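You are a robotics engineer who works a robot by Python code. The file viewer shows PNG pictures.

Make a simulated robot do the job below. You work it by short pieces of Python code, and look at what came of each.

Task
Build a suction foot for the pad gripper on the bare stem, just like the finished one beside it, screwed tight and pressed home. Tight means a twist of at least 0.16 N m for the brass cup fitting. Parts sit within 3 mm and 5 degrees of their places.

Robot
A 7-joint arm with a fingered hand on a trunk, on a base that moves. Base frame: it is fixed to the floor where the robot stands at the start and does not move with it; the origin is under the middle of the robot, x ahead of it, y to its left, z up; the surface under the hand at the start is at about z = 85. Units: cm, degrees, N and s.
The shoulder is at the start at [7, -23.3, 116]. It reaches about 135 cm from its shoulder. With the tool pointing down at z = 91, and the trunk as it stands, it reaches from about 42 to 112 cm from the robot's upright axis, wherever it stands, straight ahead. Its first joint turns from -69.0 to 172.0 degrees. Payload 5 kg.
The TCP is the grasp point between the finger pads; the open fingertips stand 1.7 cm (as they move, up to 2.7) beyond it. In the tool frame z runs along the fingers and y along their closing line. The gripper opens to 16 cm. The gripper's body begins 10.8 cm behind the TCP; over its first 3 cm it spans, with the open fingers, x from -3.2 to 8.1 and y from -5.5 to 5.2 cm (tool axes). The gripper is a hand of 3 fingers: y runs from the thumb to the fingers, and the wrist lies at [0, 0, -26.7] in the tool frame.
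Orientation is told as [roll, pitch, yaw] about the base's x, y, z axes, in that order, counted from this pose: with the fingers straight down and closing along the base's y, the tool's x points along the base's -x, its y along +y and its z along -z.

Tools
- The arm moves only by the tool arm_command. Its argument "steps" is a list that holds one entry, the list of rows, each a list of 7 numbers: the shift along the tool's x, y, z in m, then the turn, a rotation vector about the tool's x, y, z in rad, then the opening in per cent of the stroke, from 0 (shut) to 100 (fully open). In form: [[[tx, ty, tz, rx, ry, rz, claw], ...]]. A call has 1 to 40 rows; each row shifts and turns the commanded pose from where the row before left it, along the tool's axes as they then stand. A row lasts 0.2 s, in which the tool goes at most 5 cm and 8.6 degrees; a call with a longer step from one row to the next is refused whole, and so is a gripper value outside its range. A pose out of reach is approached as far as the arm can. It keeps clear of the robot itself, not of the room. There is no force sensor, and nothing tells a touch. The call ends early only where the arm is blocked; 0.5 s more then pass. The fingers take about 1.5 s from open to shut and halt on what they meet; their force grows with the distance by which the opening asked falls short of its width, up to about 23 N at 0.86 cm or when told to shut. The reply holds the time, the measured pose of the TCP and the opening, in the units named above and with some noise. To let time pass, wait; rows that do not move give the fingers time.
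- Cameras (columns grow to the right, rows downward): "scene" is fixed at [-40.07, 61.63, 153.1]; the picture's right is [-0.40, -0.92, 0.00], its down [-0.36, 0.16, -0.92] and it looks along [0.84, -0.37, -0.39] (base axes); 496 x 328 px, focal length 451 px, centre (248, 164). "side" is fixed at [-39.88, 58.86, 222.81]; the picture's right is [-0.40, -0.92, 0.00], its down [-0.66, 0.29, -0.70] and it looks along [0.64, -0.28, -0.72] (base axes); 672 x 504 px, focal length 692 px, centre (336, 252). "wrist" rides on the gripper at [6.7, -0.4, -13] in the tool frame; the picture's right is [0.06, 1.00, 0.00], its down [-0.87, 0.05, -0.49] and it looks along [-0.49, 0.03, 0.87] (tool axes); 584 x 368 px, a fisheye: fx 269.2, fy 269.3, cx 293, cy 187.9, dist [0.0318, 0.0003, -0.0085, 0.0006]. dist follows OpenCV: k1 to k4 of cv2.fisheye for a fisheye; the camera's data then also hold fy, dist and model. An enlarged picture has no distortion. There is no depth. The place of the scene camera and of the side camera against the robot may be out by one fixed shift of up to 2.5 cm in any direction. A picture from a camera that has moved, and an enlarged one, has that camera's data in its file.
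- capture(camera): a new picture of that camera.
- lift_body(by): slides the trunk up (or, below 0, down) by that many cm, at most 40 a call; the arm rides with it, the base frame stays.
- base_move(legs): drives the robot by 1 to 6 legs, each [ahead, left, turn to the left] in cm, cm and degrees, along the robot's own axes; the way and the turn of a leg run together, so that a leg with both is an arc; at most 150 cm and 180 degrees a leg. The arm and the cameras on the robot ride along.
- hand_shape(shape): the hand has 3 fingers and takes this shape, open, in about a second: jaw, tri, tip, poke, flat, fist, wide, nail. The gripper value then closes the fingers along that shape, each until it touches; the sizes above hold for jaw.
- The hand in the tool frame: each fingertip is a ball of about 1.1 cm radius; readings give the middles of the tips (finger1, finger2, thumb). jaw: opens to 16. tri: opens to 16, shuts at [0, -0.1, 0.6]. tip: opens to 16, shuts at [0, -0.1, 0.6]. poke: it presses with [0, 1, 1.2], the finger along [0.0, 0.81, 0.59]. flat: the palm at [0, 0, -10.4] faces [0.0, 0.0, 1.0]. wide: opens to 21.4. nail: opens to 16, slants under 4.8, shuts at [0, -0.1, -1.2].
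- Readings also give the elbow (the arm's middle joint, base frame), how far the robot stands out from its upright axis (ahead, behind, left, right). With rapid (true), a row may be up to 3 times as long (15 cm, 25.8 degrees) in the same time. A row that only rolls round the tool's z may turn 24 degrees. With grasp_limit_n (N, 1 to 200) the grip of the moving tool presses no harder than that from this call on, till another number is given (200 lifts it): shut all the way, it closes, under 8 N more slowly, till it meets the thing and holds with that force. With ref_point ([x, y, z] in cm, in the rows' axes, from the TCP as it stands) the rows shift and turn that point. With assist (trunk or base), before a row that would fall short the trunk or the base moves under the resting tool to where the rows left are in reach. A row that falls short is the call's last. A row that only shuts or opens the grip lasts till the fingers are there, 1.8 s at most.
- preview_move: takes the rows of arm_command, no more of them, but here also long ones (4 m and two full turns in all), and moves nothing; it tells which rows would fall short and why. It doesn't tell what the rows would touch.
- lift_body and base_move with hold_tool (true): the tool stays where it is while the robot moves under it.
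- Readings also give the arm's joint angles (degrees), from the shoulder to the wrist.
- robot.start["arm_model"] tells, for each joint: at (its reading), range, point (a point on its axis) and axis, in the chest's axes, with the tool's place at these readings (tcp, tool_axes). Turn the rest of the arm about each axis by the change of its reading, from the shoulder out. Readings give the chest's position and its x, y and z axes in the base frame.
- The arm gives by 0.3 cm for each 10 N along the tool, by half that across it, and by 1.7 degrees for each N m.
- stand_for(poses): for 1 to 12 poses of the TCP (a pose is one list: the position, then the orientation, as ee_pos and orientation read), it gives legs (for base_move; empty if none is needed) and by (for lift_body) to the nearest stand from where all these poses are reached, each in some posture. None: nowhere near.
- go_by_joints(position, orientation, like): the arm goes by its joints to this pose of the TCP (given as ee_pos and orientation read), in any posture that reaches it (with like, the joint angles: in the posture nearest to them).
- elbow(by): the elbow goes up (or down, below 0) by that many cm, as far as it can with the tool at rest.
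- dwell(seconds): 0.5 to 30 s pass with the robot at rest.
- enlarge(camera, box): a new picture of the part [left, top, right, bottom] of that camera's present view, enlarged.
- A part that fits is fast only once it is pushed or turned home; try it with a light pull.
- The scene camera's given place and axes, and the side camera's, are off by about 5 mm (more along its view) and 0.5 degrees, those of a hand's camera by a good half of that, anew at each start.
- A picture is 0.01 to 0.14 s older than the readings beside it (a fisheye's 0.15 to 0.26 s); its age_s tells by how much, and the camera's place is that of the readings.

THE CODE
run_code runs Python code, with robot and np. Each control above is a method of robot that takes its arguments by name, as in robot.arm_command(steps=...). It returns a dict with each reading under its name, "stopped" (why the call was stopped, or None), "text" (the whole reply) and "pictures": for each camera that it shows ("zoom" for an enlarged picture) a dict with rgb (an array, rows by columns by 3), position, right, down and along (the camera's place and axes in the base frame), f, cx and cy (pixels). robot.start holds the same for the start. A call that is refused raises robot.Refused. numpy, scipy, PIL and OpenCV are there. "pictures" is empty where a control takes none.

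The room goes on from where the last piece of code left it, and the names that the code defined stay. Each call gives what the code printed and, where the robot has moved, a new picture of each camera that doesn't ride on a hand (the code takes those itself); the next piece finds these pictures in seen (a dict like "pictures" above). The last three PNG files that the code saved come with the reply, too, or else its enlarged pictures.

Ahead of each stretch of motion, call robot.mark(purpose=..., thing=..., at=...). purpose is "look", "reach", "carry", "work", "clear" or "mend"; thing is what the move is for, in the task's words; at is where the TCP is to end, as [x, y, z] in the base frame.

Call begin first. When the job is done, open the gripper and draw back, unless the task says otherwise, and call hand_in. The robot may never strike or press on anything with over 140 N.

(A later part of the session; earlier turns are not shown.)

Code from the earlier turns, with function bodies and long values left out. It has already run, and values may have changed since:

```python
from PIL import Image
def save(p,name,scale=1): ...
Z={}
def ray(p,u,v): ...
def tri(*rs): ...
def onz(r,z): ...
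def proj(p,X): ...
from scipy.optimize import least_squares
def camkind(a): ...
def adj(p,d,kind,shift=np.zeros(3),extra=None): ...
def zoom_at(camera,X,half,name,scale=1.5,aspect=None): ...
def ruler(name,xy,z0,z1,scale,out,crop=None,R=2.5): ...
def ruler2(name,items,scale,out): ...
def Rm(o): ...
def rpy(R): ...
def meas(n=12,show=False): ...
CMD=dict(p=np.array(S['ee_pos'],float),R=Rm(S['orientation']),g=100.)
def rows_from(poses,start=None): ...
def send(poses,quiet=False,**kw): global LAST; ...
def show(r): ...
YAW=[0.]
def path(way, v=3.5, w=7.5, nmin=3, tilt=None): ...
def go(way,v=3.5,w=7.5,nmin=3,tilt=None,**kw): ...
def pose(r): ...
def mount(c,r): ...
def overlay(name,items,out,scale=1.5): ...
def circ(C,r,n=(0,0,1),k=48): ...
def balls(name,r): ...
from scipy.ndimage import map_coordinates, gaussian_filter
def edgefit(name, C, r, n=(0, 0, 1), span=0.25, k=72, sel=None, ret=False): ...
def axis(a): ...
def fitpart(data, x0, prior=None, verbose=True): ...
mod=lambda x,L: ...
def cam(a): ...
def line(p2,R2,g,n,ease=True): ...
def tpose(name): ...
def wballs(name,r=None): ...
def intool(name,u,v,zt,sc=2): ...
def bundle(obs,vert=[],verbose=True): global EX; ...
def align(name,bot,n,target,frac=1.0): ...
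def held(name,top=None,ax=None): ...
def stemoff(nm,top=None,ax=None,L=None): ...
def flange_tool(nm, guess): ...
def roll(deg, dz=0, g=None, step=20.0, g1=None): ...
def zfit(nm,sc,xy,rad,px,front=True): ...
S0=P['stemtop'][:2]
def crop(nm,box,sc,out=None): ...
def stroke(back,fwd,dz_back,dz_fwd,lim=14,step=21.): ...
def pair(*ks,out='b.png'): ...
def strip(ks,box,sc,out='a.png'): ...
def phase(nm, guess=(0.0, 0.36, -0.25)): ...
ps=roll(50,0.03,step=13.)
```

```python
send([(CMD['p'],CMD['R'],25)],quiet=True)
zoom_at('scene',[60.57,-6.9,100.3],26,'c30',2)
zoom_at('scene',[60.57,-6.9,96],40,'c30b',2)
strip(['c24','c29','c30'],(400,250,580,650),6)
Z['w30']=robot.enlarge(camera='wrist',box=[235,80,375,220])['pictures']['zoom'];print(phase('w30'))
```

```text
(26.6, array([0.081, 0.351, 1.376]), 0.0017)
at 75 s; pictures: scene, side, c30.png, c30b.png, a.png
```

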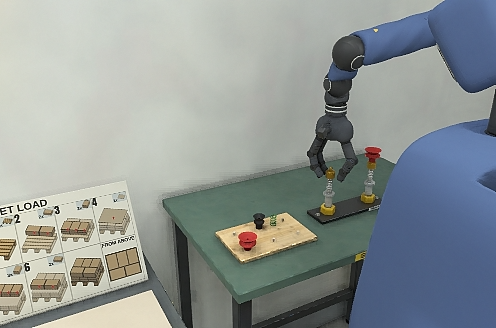

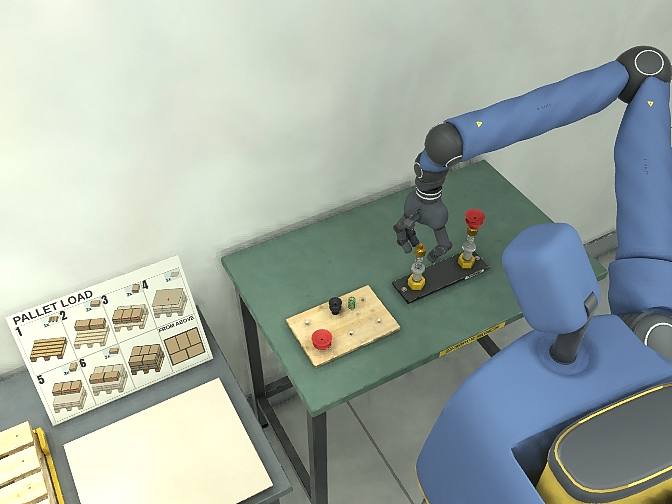

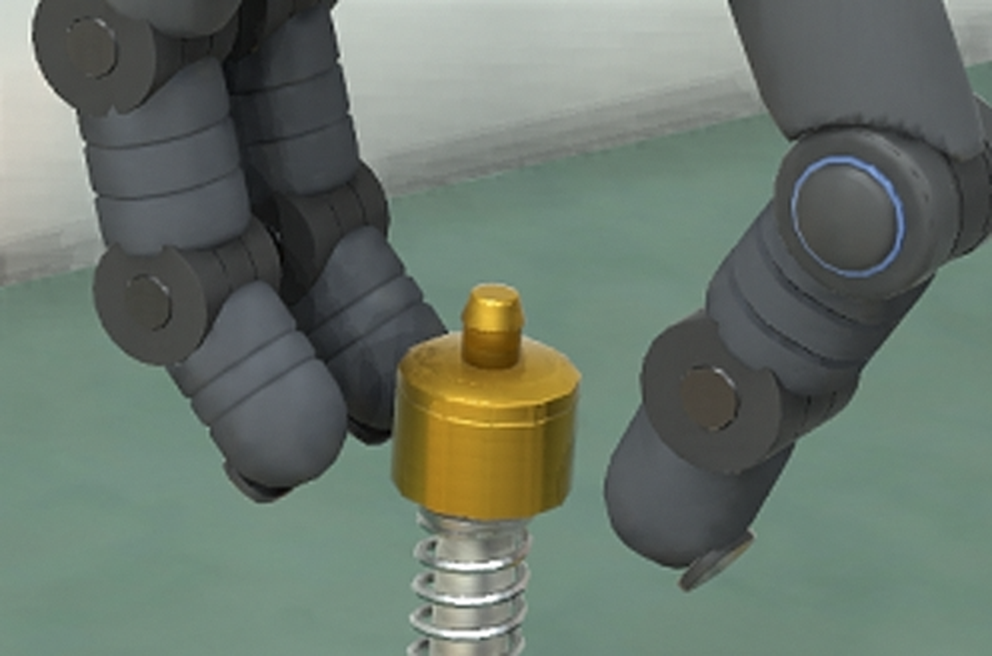

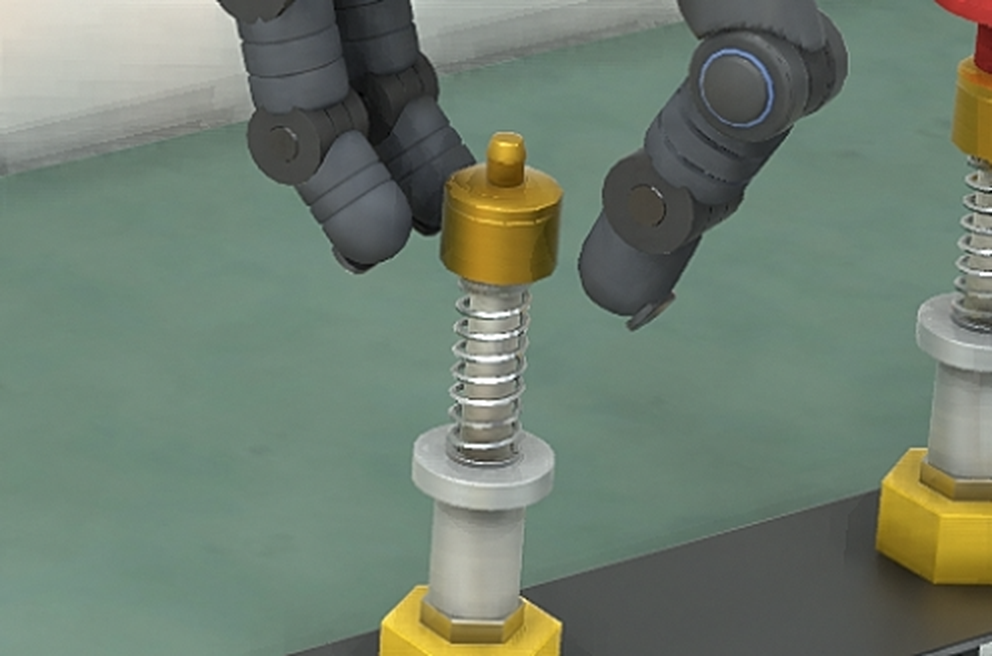

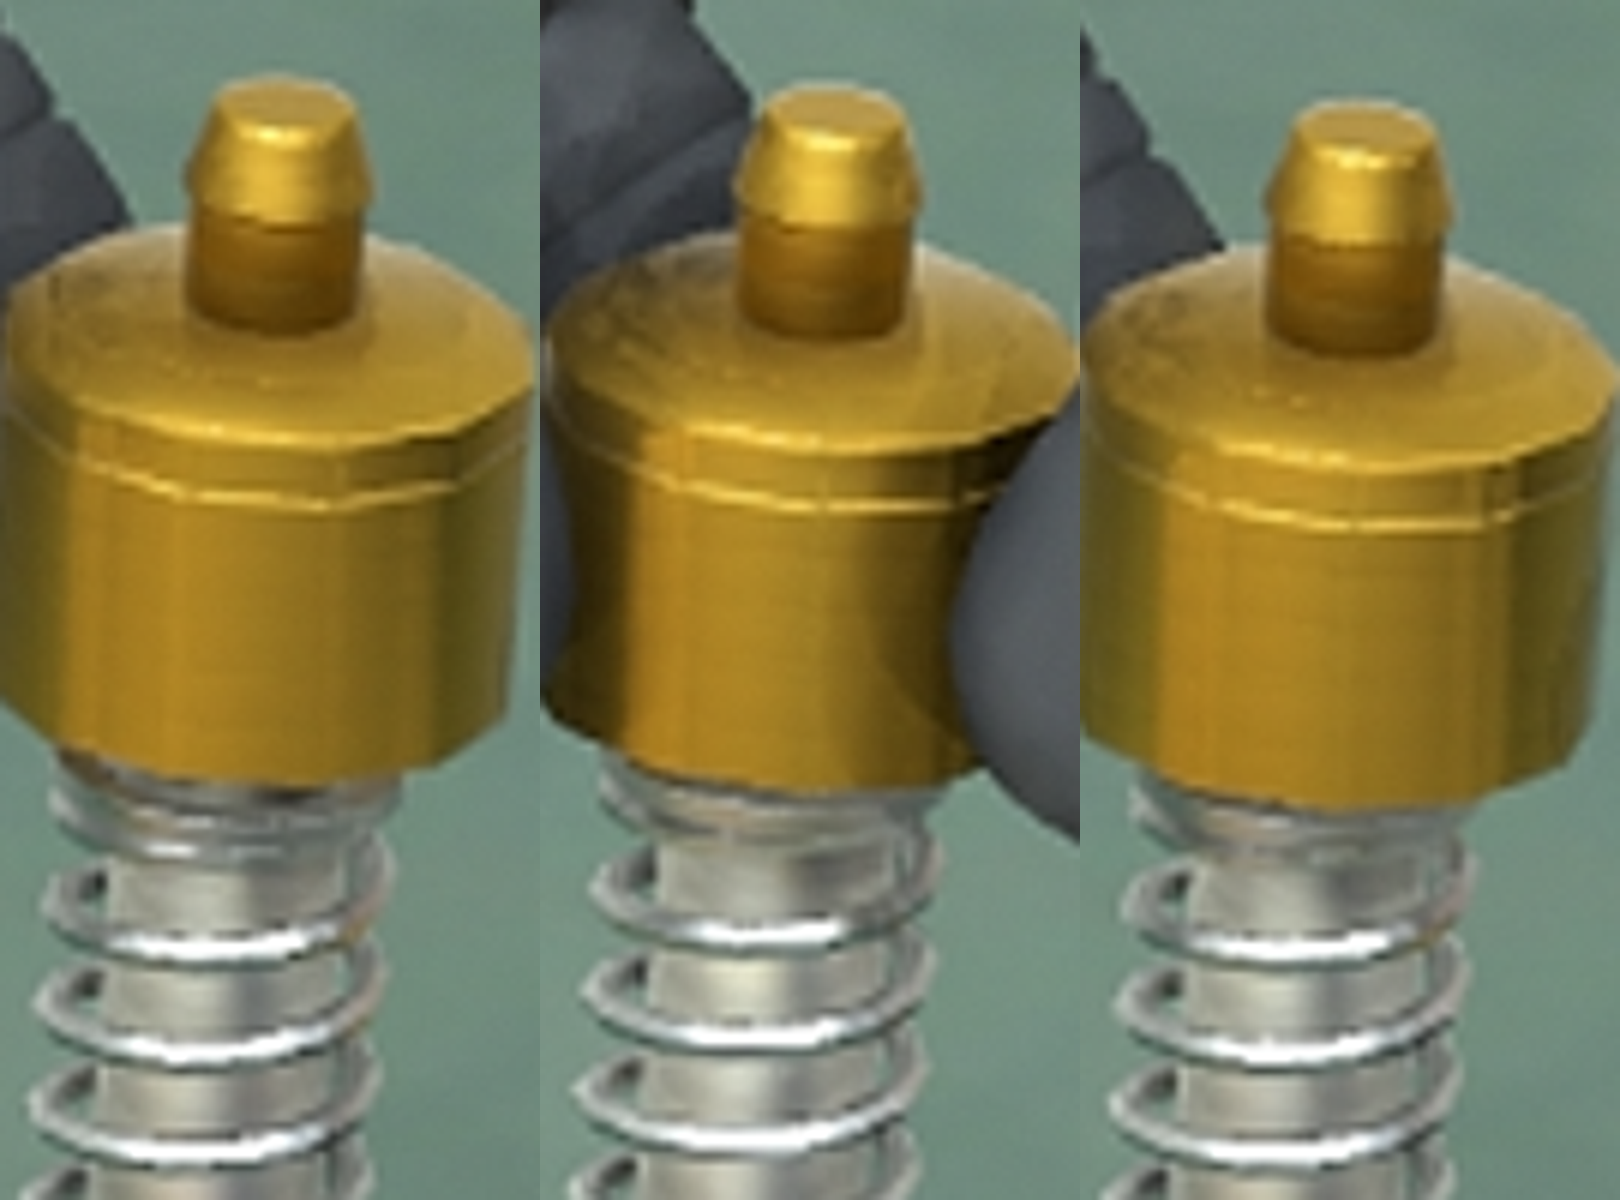

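```python
ps=roll(-310,-0.05,g=25,step=23.);ps.append((ps[-1][0],ps[-1][1],0));ps.append(ps[-1]);r=send(ps,grasp_limit_n=14);YAW[0]+=310
Z['w31']=robot.enlarge(camera='wrist',box=[235,80,375,220])['pictures']['zoom'];print(phase('w31'))
ps=roll(105,0.04,step=18.);ps.append(ps[-1]);r=send(ps);YAW[0]-=105
zoom_at('scene',[60.57,-6.9,100.3],26,'c32',2)
Z['w32']=robot.enlarge(camera='wrist',box=[235,80,375,220])['pictures']['zoom']
print(phase('w32'));pair('w31','w32')
```

```text
t 80.1 pos [60.35, -6.96, 99.11] ori [0.1, 0.0, -114.7] w 1.71 | cmd [60.44  -6.998 99.36 ] [   0.    -0.1 -115. ] 
 tips [[1.47, 2.09, 0.61], [-1.46, 1.92, 0.62], [0.05, -1.86, 0.47]] q [140.6, 21.9, -129.0, 124.3, -51.2, 29.3, -149.0]
["joints allow a turn about the tool's z of: [320.0, -20.0]"]
(6.5, array([-0.057,  0.581,  1.375]), 0.0019)
t 82.5 pos [60.81, -6.65, 99.07] ori [-0.1, 0.2, 140.1] w 1.67 | cmd [60.936 -6.742 99.319] [  0.1    0.03 140.  ] 
 tips [[1.47, 2.09, 0.61], [-1.46, 1.92, 0.62], [0.05, -1.86, 0.47]] q [135.3, 24.6, -121.8, 123.2, -59.3, 28.0, -45.5]
["joints allow a turn about the tool's z of: [220.0, -130.0]"]
(8.1, array([-0.037,  0.545,  1.381]), 0.0021)
at 83 s; pictures: scene, side, c32.png, b.png
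```

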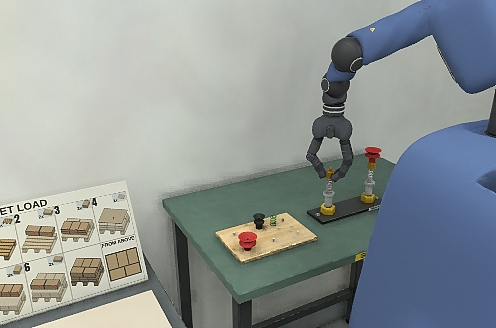

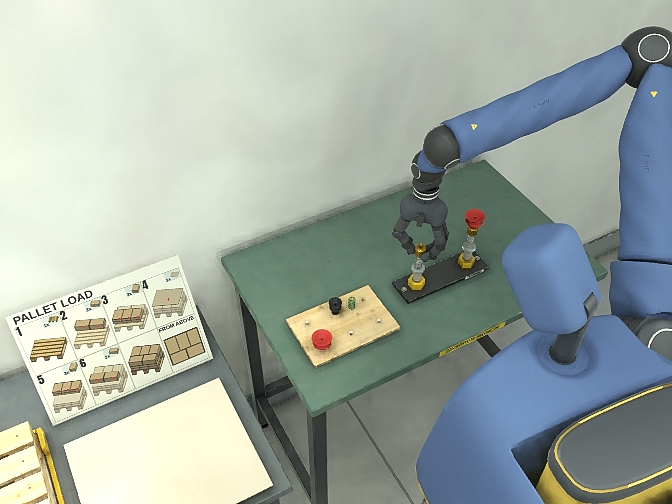

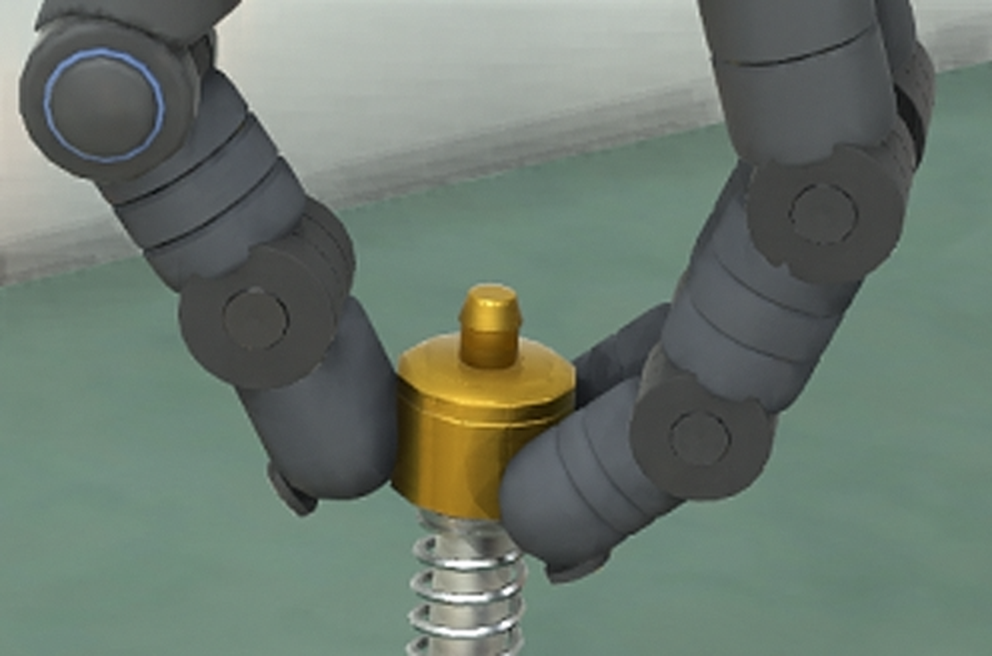

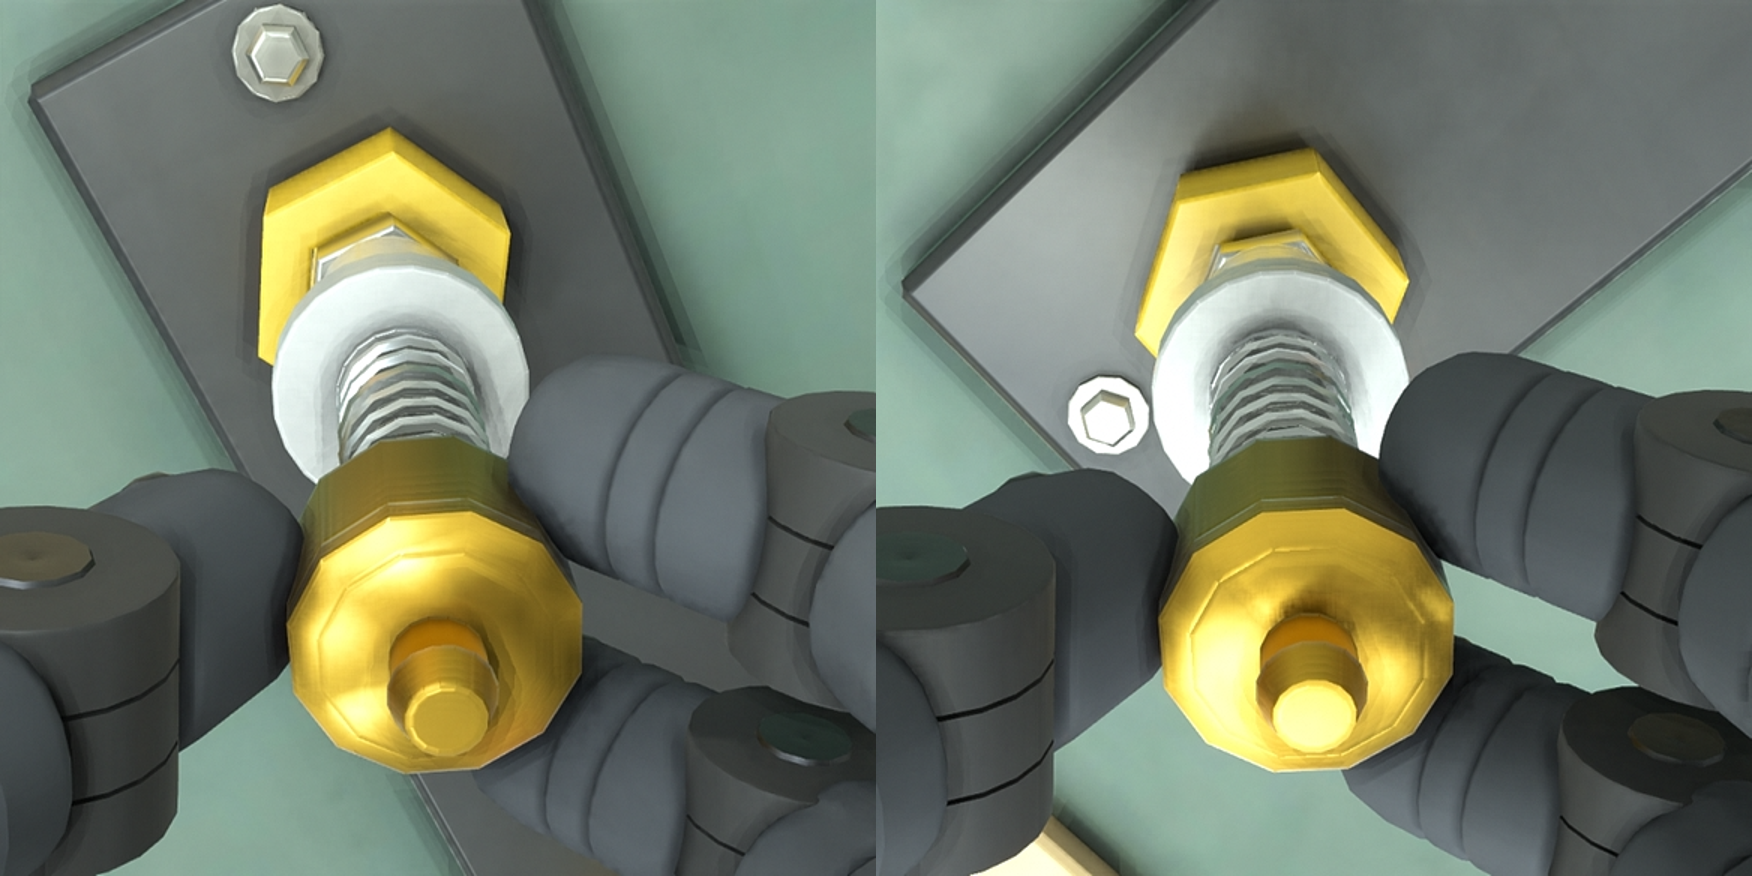

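```python
def turn(deg,dz,k,step=15.,**kw):
    ps=roll(deg,dz,step=step);ps.append(ps[-1]);r=send(ps,**kw);YAW[0]-=deg
    Z['w%d'%k]=robot.enlarge(camera='wrist',box=[235,80,375,220])['pictures']['zoom']
    ph=phase('w%d'%k);print('phase',ph);return ph[0]
a=turn(75,0.02,33)
pair('w32','w33')
```

```text
t 84.3 pos [61.08, -6.88, 99.2] ori [-0.2, 0.1, 65.0] w 1.67 | cmd [61.133 -7.122 99.3  ] [ 0.   0.1 65. ] 
 tips [[1.47, 2.09, 0.61], [-1.46, 1.92, 0.62], [0.05, -1.86, 0.47]] q [131.9, 26.6, -117.4, 122.8, -64.4, 27.0, 28.3]
["joints allow a turn about the tool's z of: [140.0, -200.0]"]
phase (9.0, array([-0.048,  0.541,  1.388]), 0.0022)
at 84 s; pictures: scene, side, b.png
```

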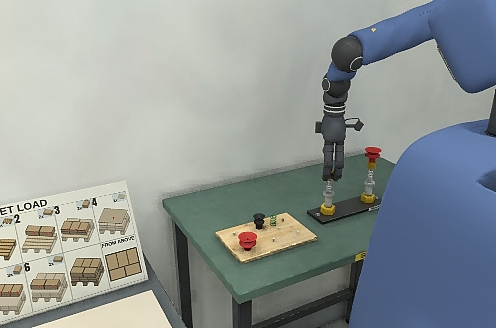

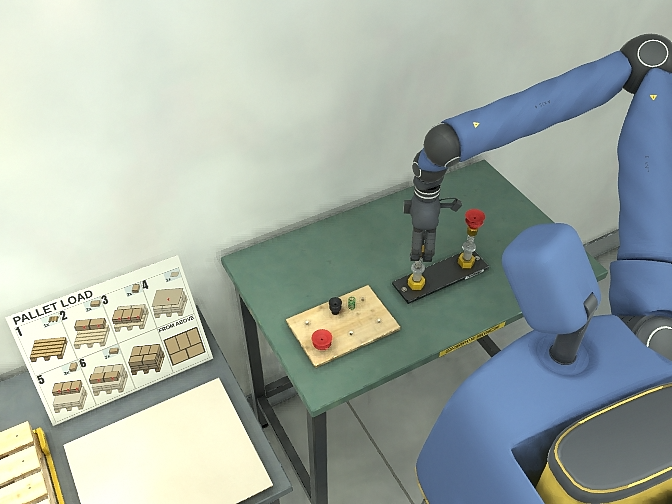

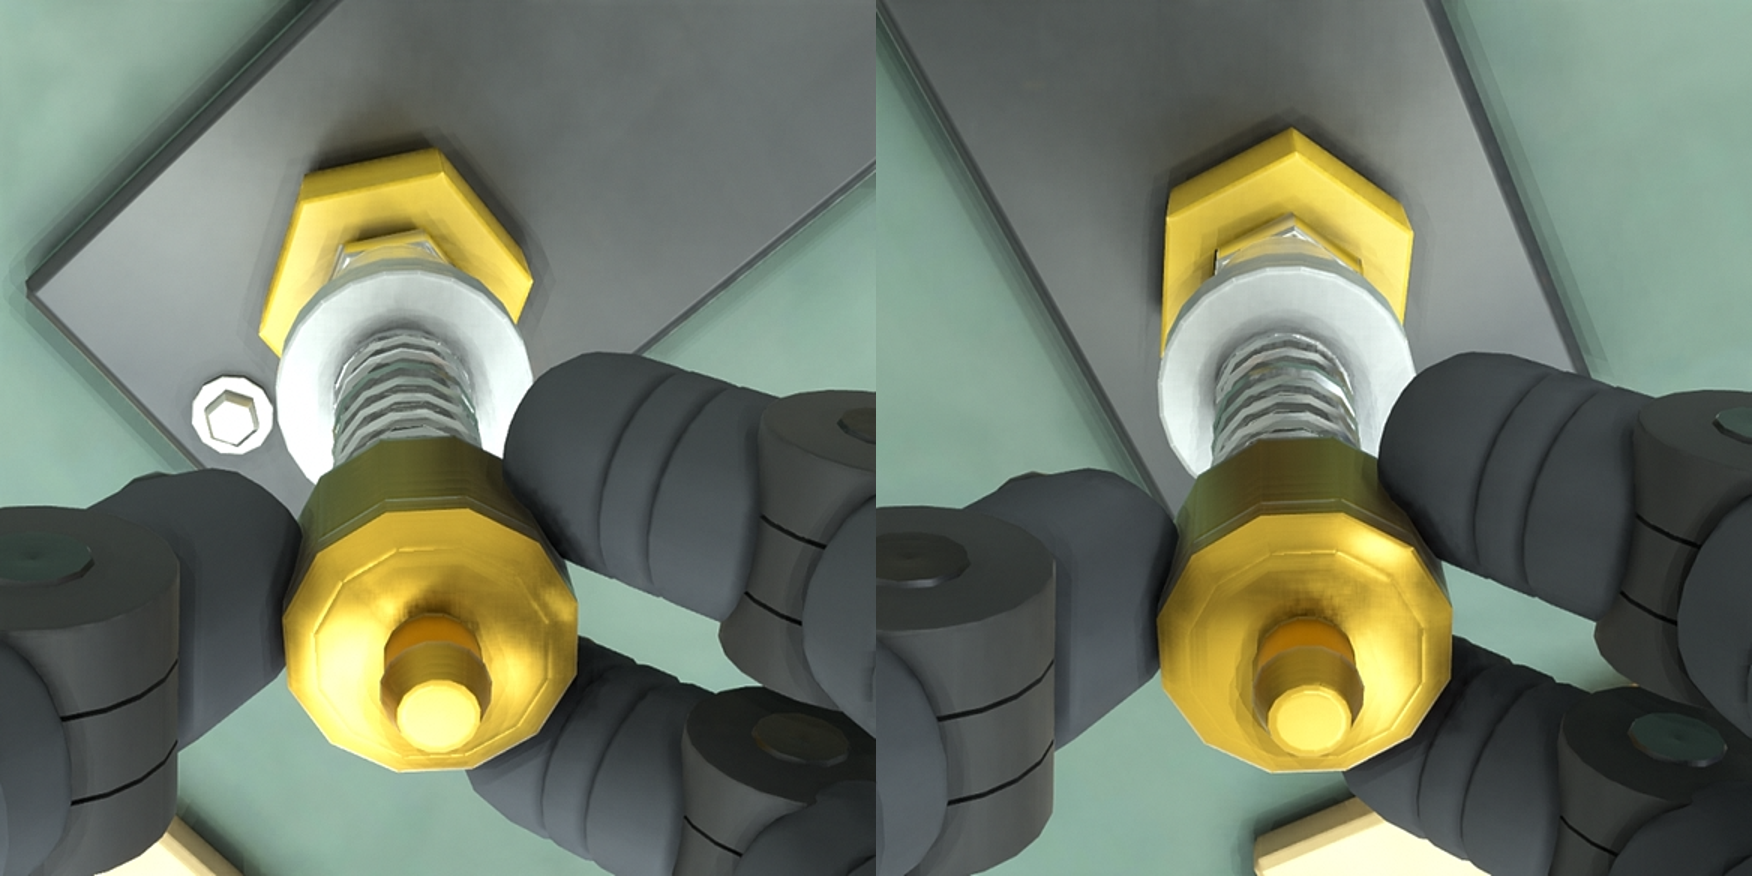

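```python
b=turn(75,0.03,34)
if abs((b-a+15)%30-15)<2.0:
    a=b;b=turn(55,0.02,35);pair('w34','w35')
else: pair('w33','w34')
zoom_at('scene',[60.57,-6.9,100.3],26,'c35',2)
```

```text
t 85.8 pos [60.8, -7.22, 99.13] ori [0.1, 0.1, -10.0] w 1.66 | cmd [60.816 -7.41  99.27 ] [ -0.1    0.03 -10.  ] 
 tips [[1.47, 2.09, 0.61], [-1.46, 1.92, 0.62], [-0.03, -1.85, 0.59]] q [128.3, 28.5, -112.8, 123.0, -69.0, 26.0, 102.5]
["joints allow a turn about the tool's z of: [70.0, -280.0]"]
phase (8.4, array([-0.05 ,  0.534,  1.379]), 0.0022)
t 87.4 pos [60.44, -7.11, 99.16] ori [-0.2, 0.1, -64.8] w 1.67 | cmd [60.516 -7.285 99.25 ] [ -0.08  -0.06 -65.  ] 
 tips [[1.47, 2.09, 0.61], [-1.46, 1.92, 0.62], [-0.02, -1.79, 0.48]] q [126.5, 29.1, -109.9, 123.1, -71.7, 25.6, 157.4]
["joints allow a turn about the tool's z of: [10.0, -330.0]"]
phase (8.1, array([-0.052,  0.538,  1.373]), 0.0028)
at 87 s; pictures: scene, side, b.png, c35.png
```

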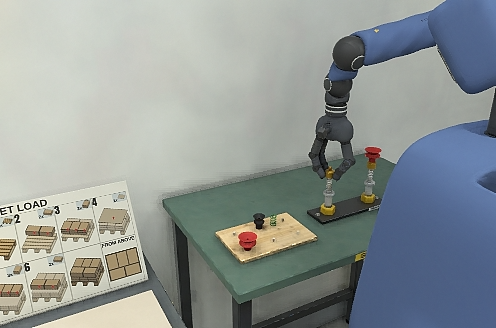

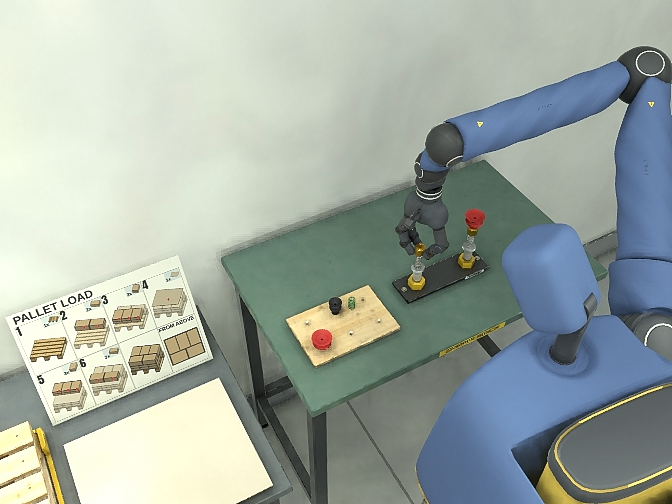

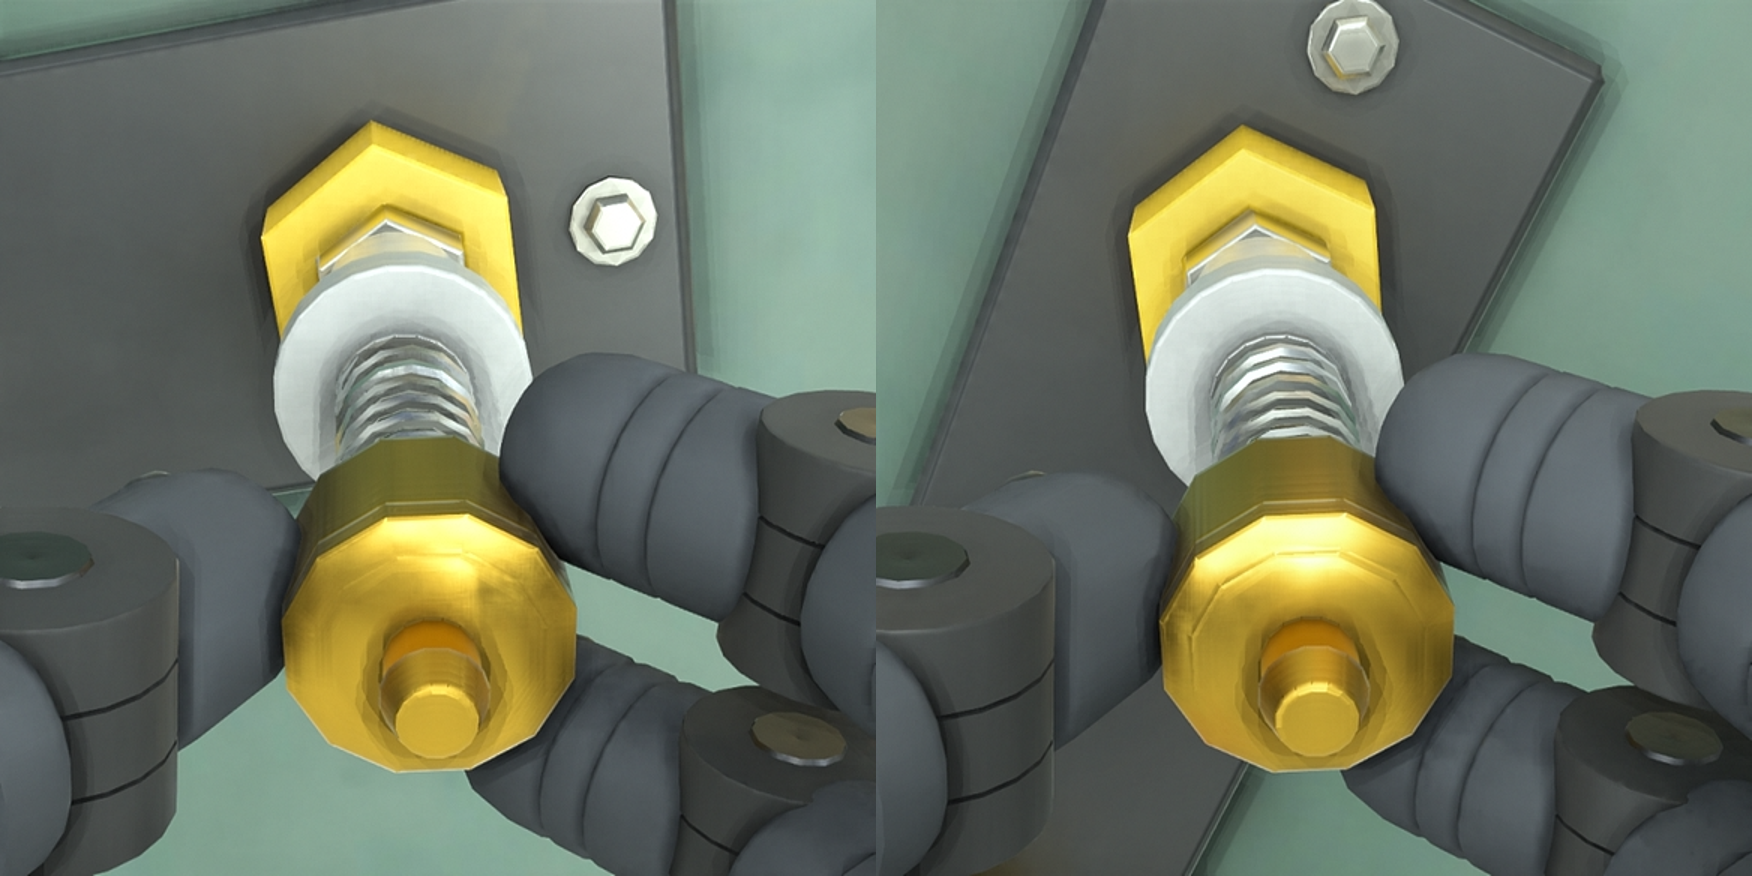

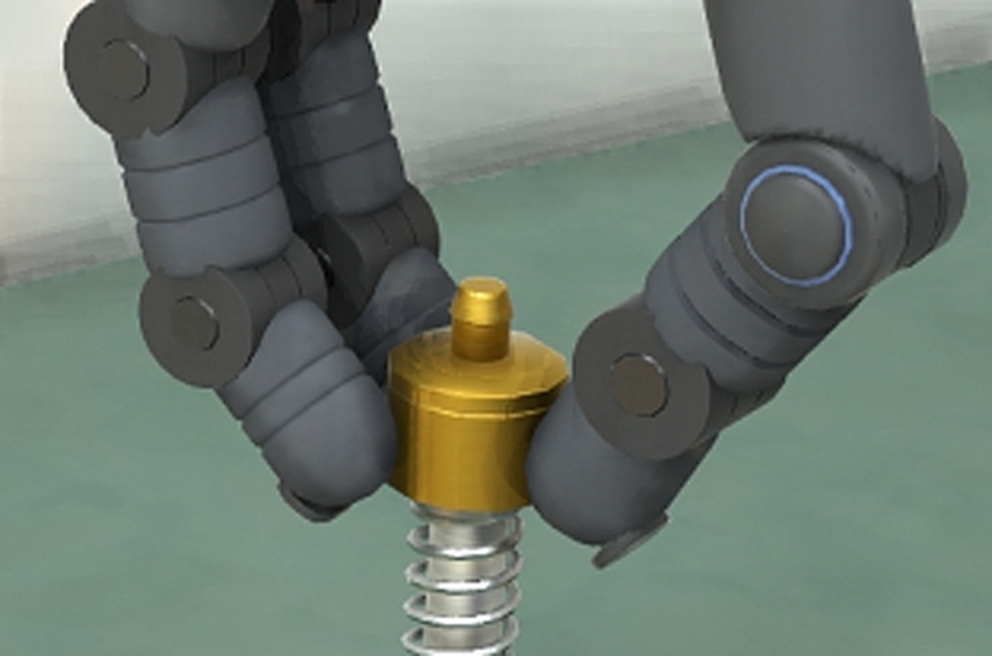

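```python
zoom_at('scene',[60.57,-6.9,92],30,'c35b',2)
send([(CMD['p'],CMD['R'],25)],quiet=True)
zoom_at('scene',[60.57,-6.9,100.3],26,'c36',2)
zoom_at('scene',[60.57,-6.9,92],30,'c36b',2)
strip(['c30','c35','c36'],(400,250,580,650),6)
strip(['c35b','c36b'],(300,0,700,656),4,'b.png')
Z['w36']=robot.enlarge(camera='wrist',box=[235,80,375,220])['pictures']['zoom'];print(phase('w36'))
```

```text
(8.7, array([0.195, 0.245, 1.36 ]), 0.0016)
at 89 s; pictures: scene, side, c36b.png, a.png, b.png
```

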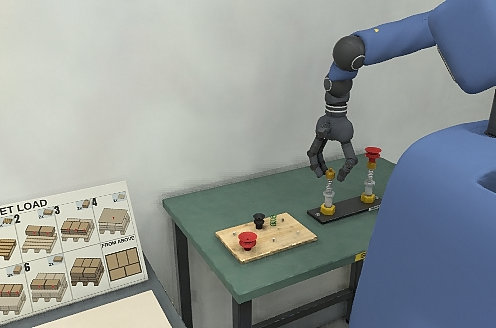

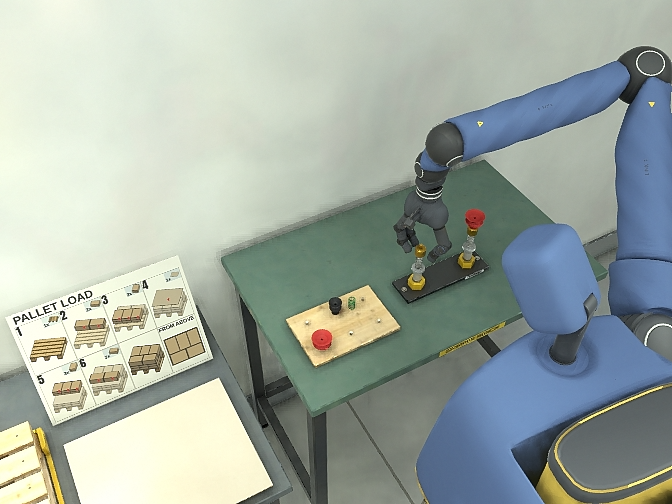

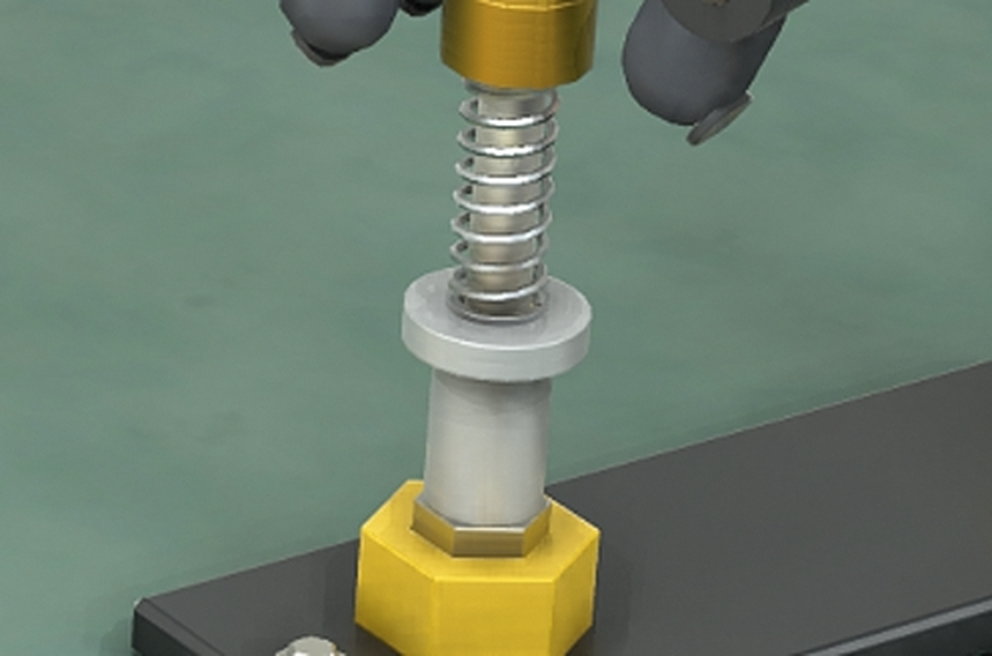

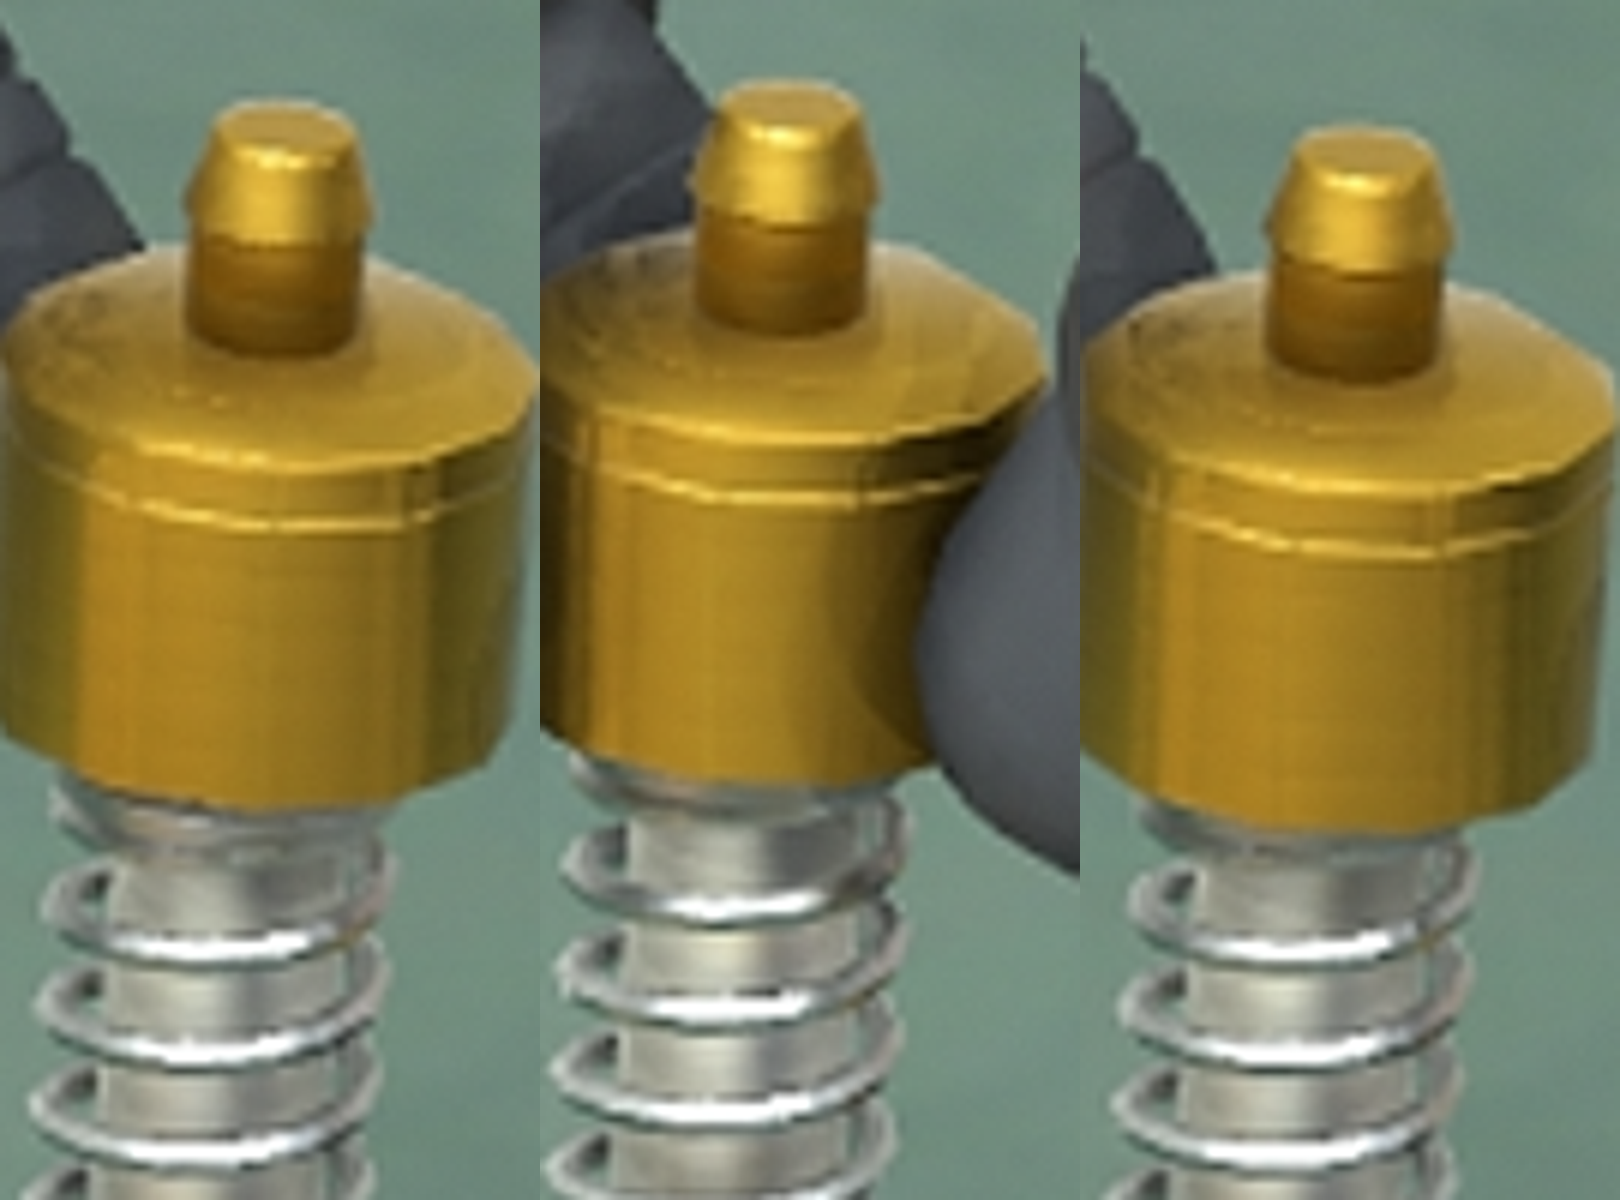

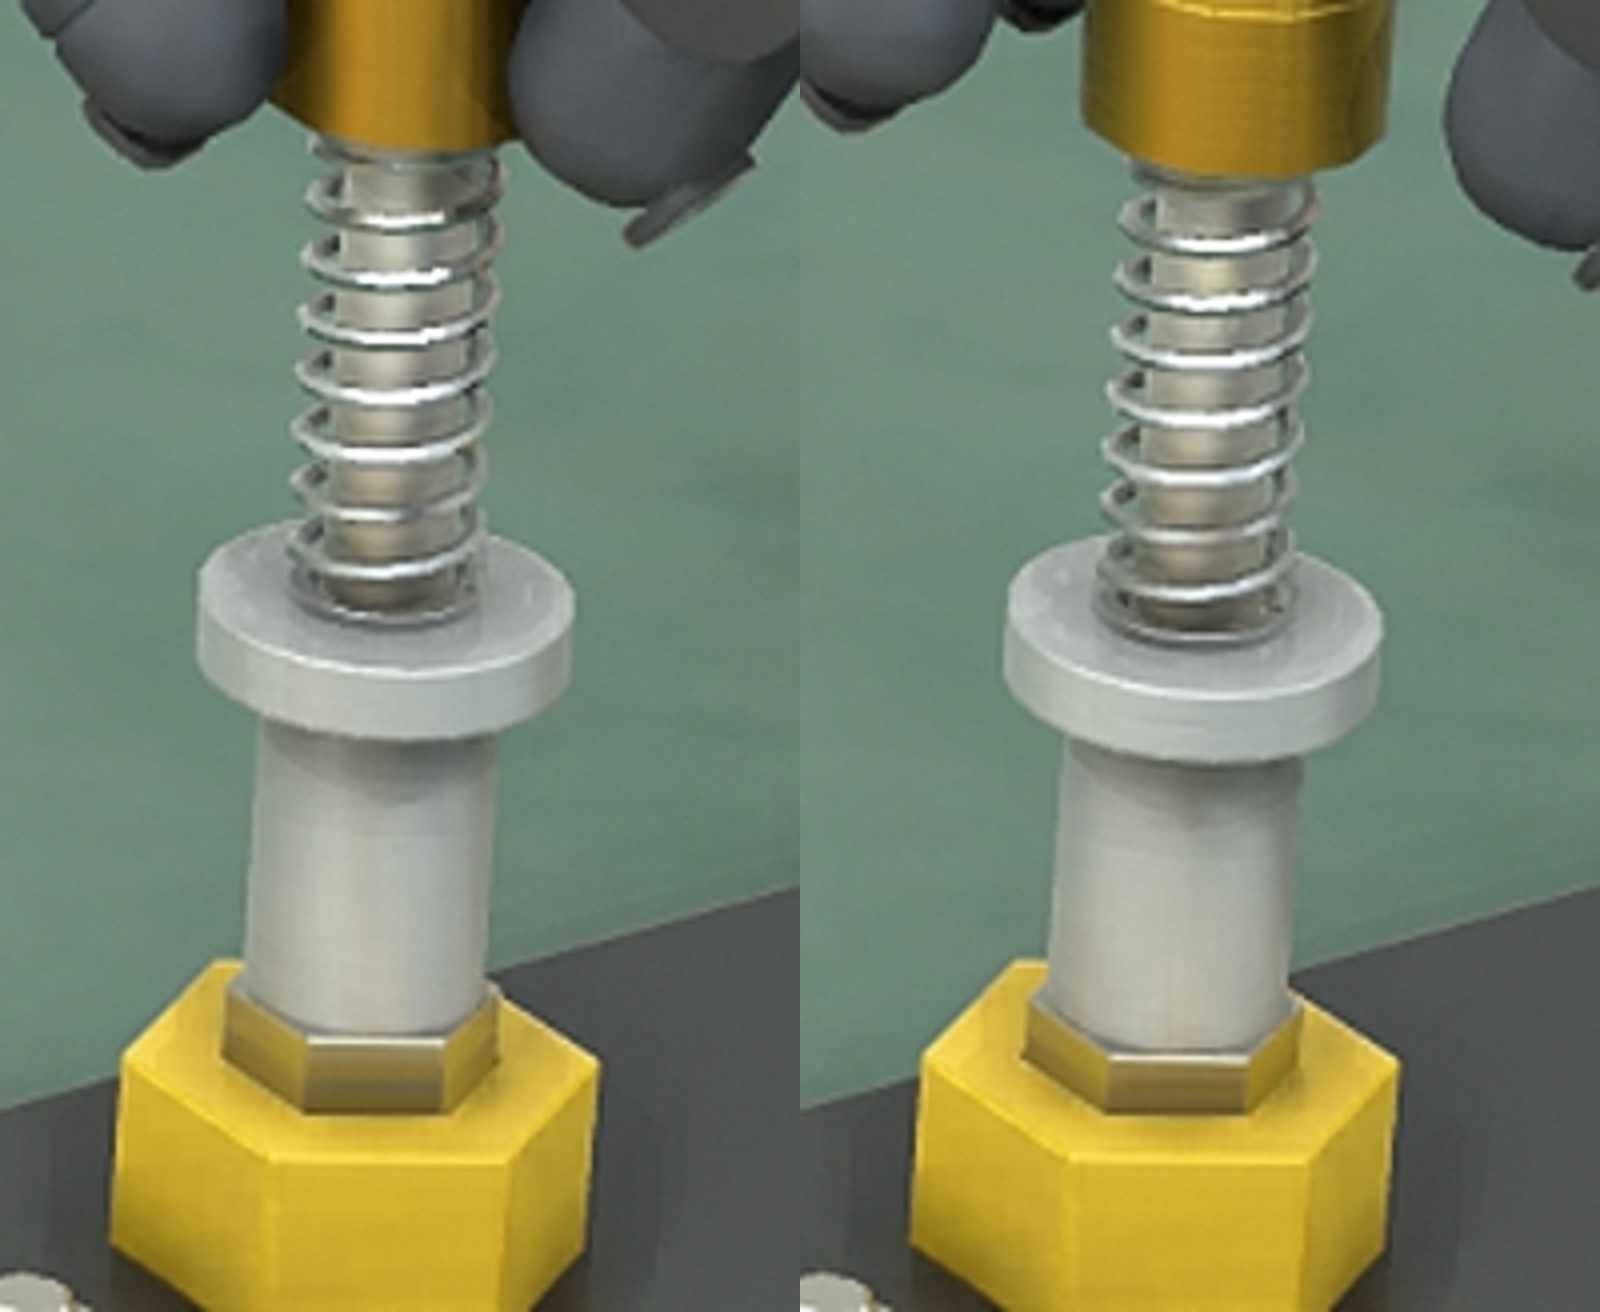

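```python
REF=np.array([0.09,0.34,0])
ps=roll(-310,-0.0,g=25,step=23.);ps.append((ps[-1][0],ps[-1][1],0));ps.append((ps[-1][0]+[0,0,-0.12],ps[-1][1],0));r=send(ps,grasp_limit_n=14);YAW[0]+=310
Z['w37']=robot.enlarge(camera='wrist',box=[235,80,375,220])['pictures']['zoom'];a=phase('w37');print(a);a=a[0]
k=37
for deg in (75,75,75):
    k+=1;b=turn(deg,0.05,k)
    if abs((b-a+15)%30-15)>2.5: break
    a=b
pair('w%d'%(k-1),'w%d'%k)
zoom_at('scene',[60.57,-6.9,95],44,'c%d'%k,2)
```

```text
t 94.1 pos [60.51, -6.83, 99.14] ori [0.1, 0.1, -114.7] w 1.66 | cmd [60.44  -6.998 99.13 ] [   0.    -0.1 -115. ] 
 tips [[1.49, 1.97, 0.65], [-1.45, 1.74, 0.65], [-0.01, -2.02, 0.58]] q [140.6, 22.0, -128.9, 124.3, -51.2, 29.3, -149.0]
["joints allow a turn about the tool's z of: [320.0, -20.0]"]
(19.1, array([0.038, 0.414, 1.364]), 0.0023)
t 95.7 pos [60.73, -6.45, 99.1] ori [0.0, -0.2, 170.1] w 1.7 | cmd [60.757 -6.71  99.079] [  0.1   -0.03 170.  ] 
 tips [[1.49, 1.97, 0.65], [-1.45, 1.74, 0.65], [-0.01, -2.02, 0.58]] q [136.7, 24.0, -123.8, 123.4, -56.9, 28.6, -75.1]
["joints allow a turn about the tool's z of: [250.0, -100.0]"]
phase (20.3, array([0.015, 0.426, 1.377]), 0.0022)
t 97.2 pos [61.09, -6.8, 99.1] ori [0.3, -0.1, 94.8] w 1.7 | cmd [61.117 -6.941 99.029] [ 0.05  0.09 95.  ] 
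 tips [[1.49, 1.97, 0.65], [-1.45, 1.74, 0.65], [-0.01, -2.02, 0.58]] q [132.8, 26.0, -118.9, 122.6, -62.8, 27.7, -1.4]
["joints allow a turn about the tool's z of: [170.0, -170.0]"]
phase (21.0, array([0.021, 0.431, 1.382]), 0.002)
t 98.7 pos [60.81, -7.21, 98.86] ori [0.0, 0.0, 20.3] w 1.61 | cmd [60.987 -7.349 98.98 ] [-0.07  0.07 20.  ] 
 tips [[1.53, 1.69, 0.5], [-1.45, 1.74, 0.65], [-0.01, -1.82, 0.4]] q [129.5, 27.9, -114.6, 122.9, -67.3, 26.2, 72.4]
["joints allow a turn about the tool's z of: [100.0, -250.0]"]
phase (23.3, array([-0.166,  0.486,  1.386]), 0.0022)
at 99 s; pictures: scene, side, b.png, c40.png
```

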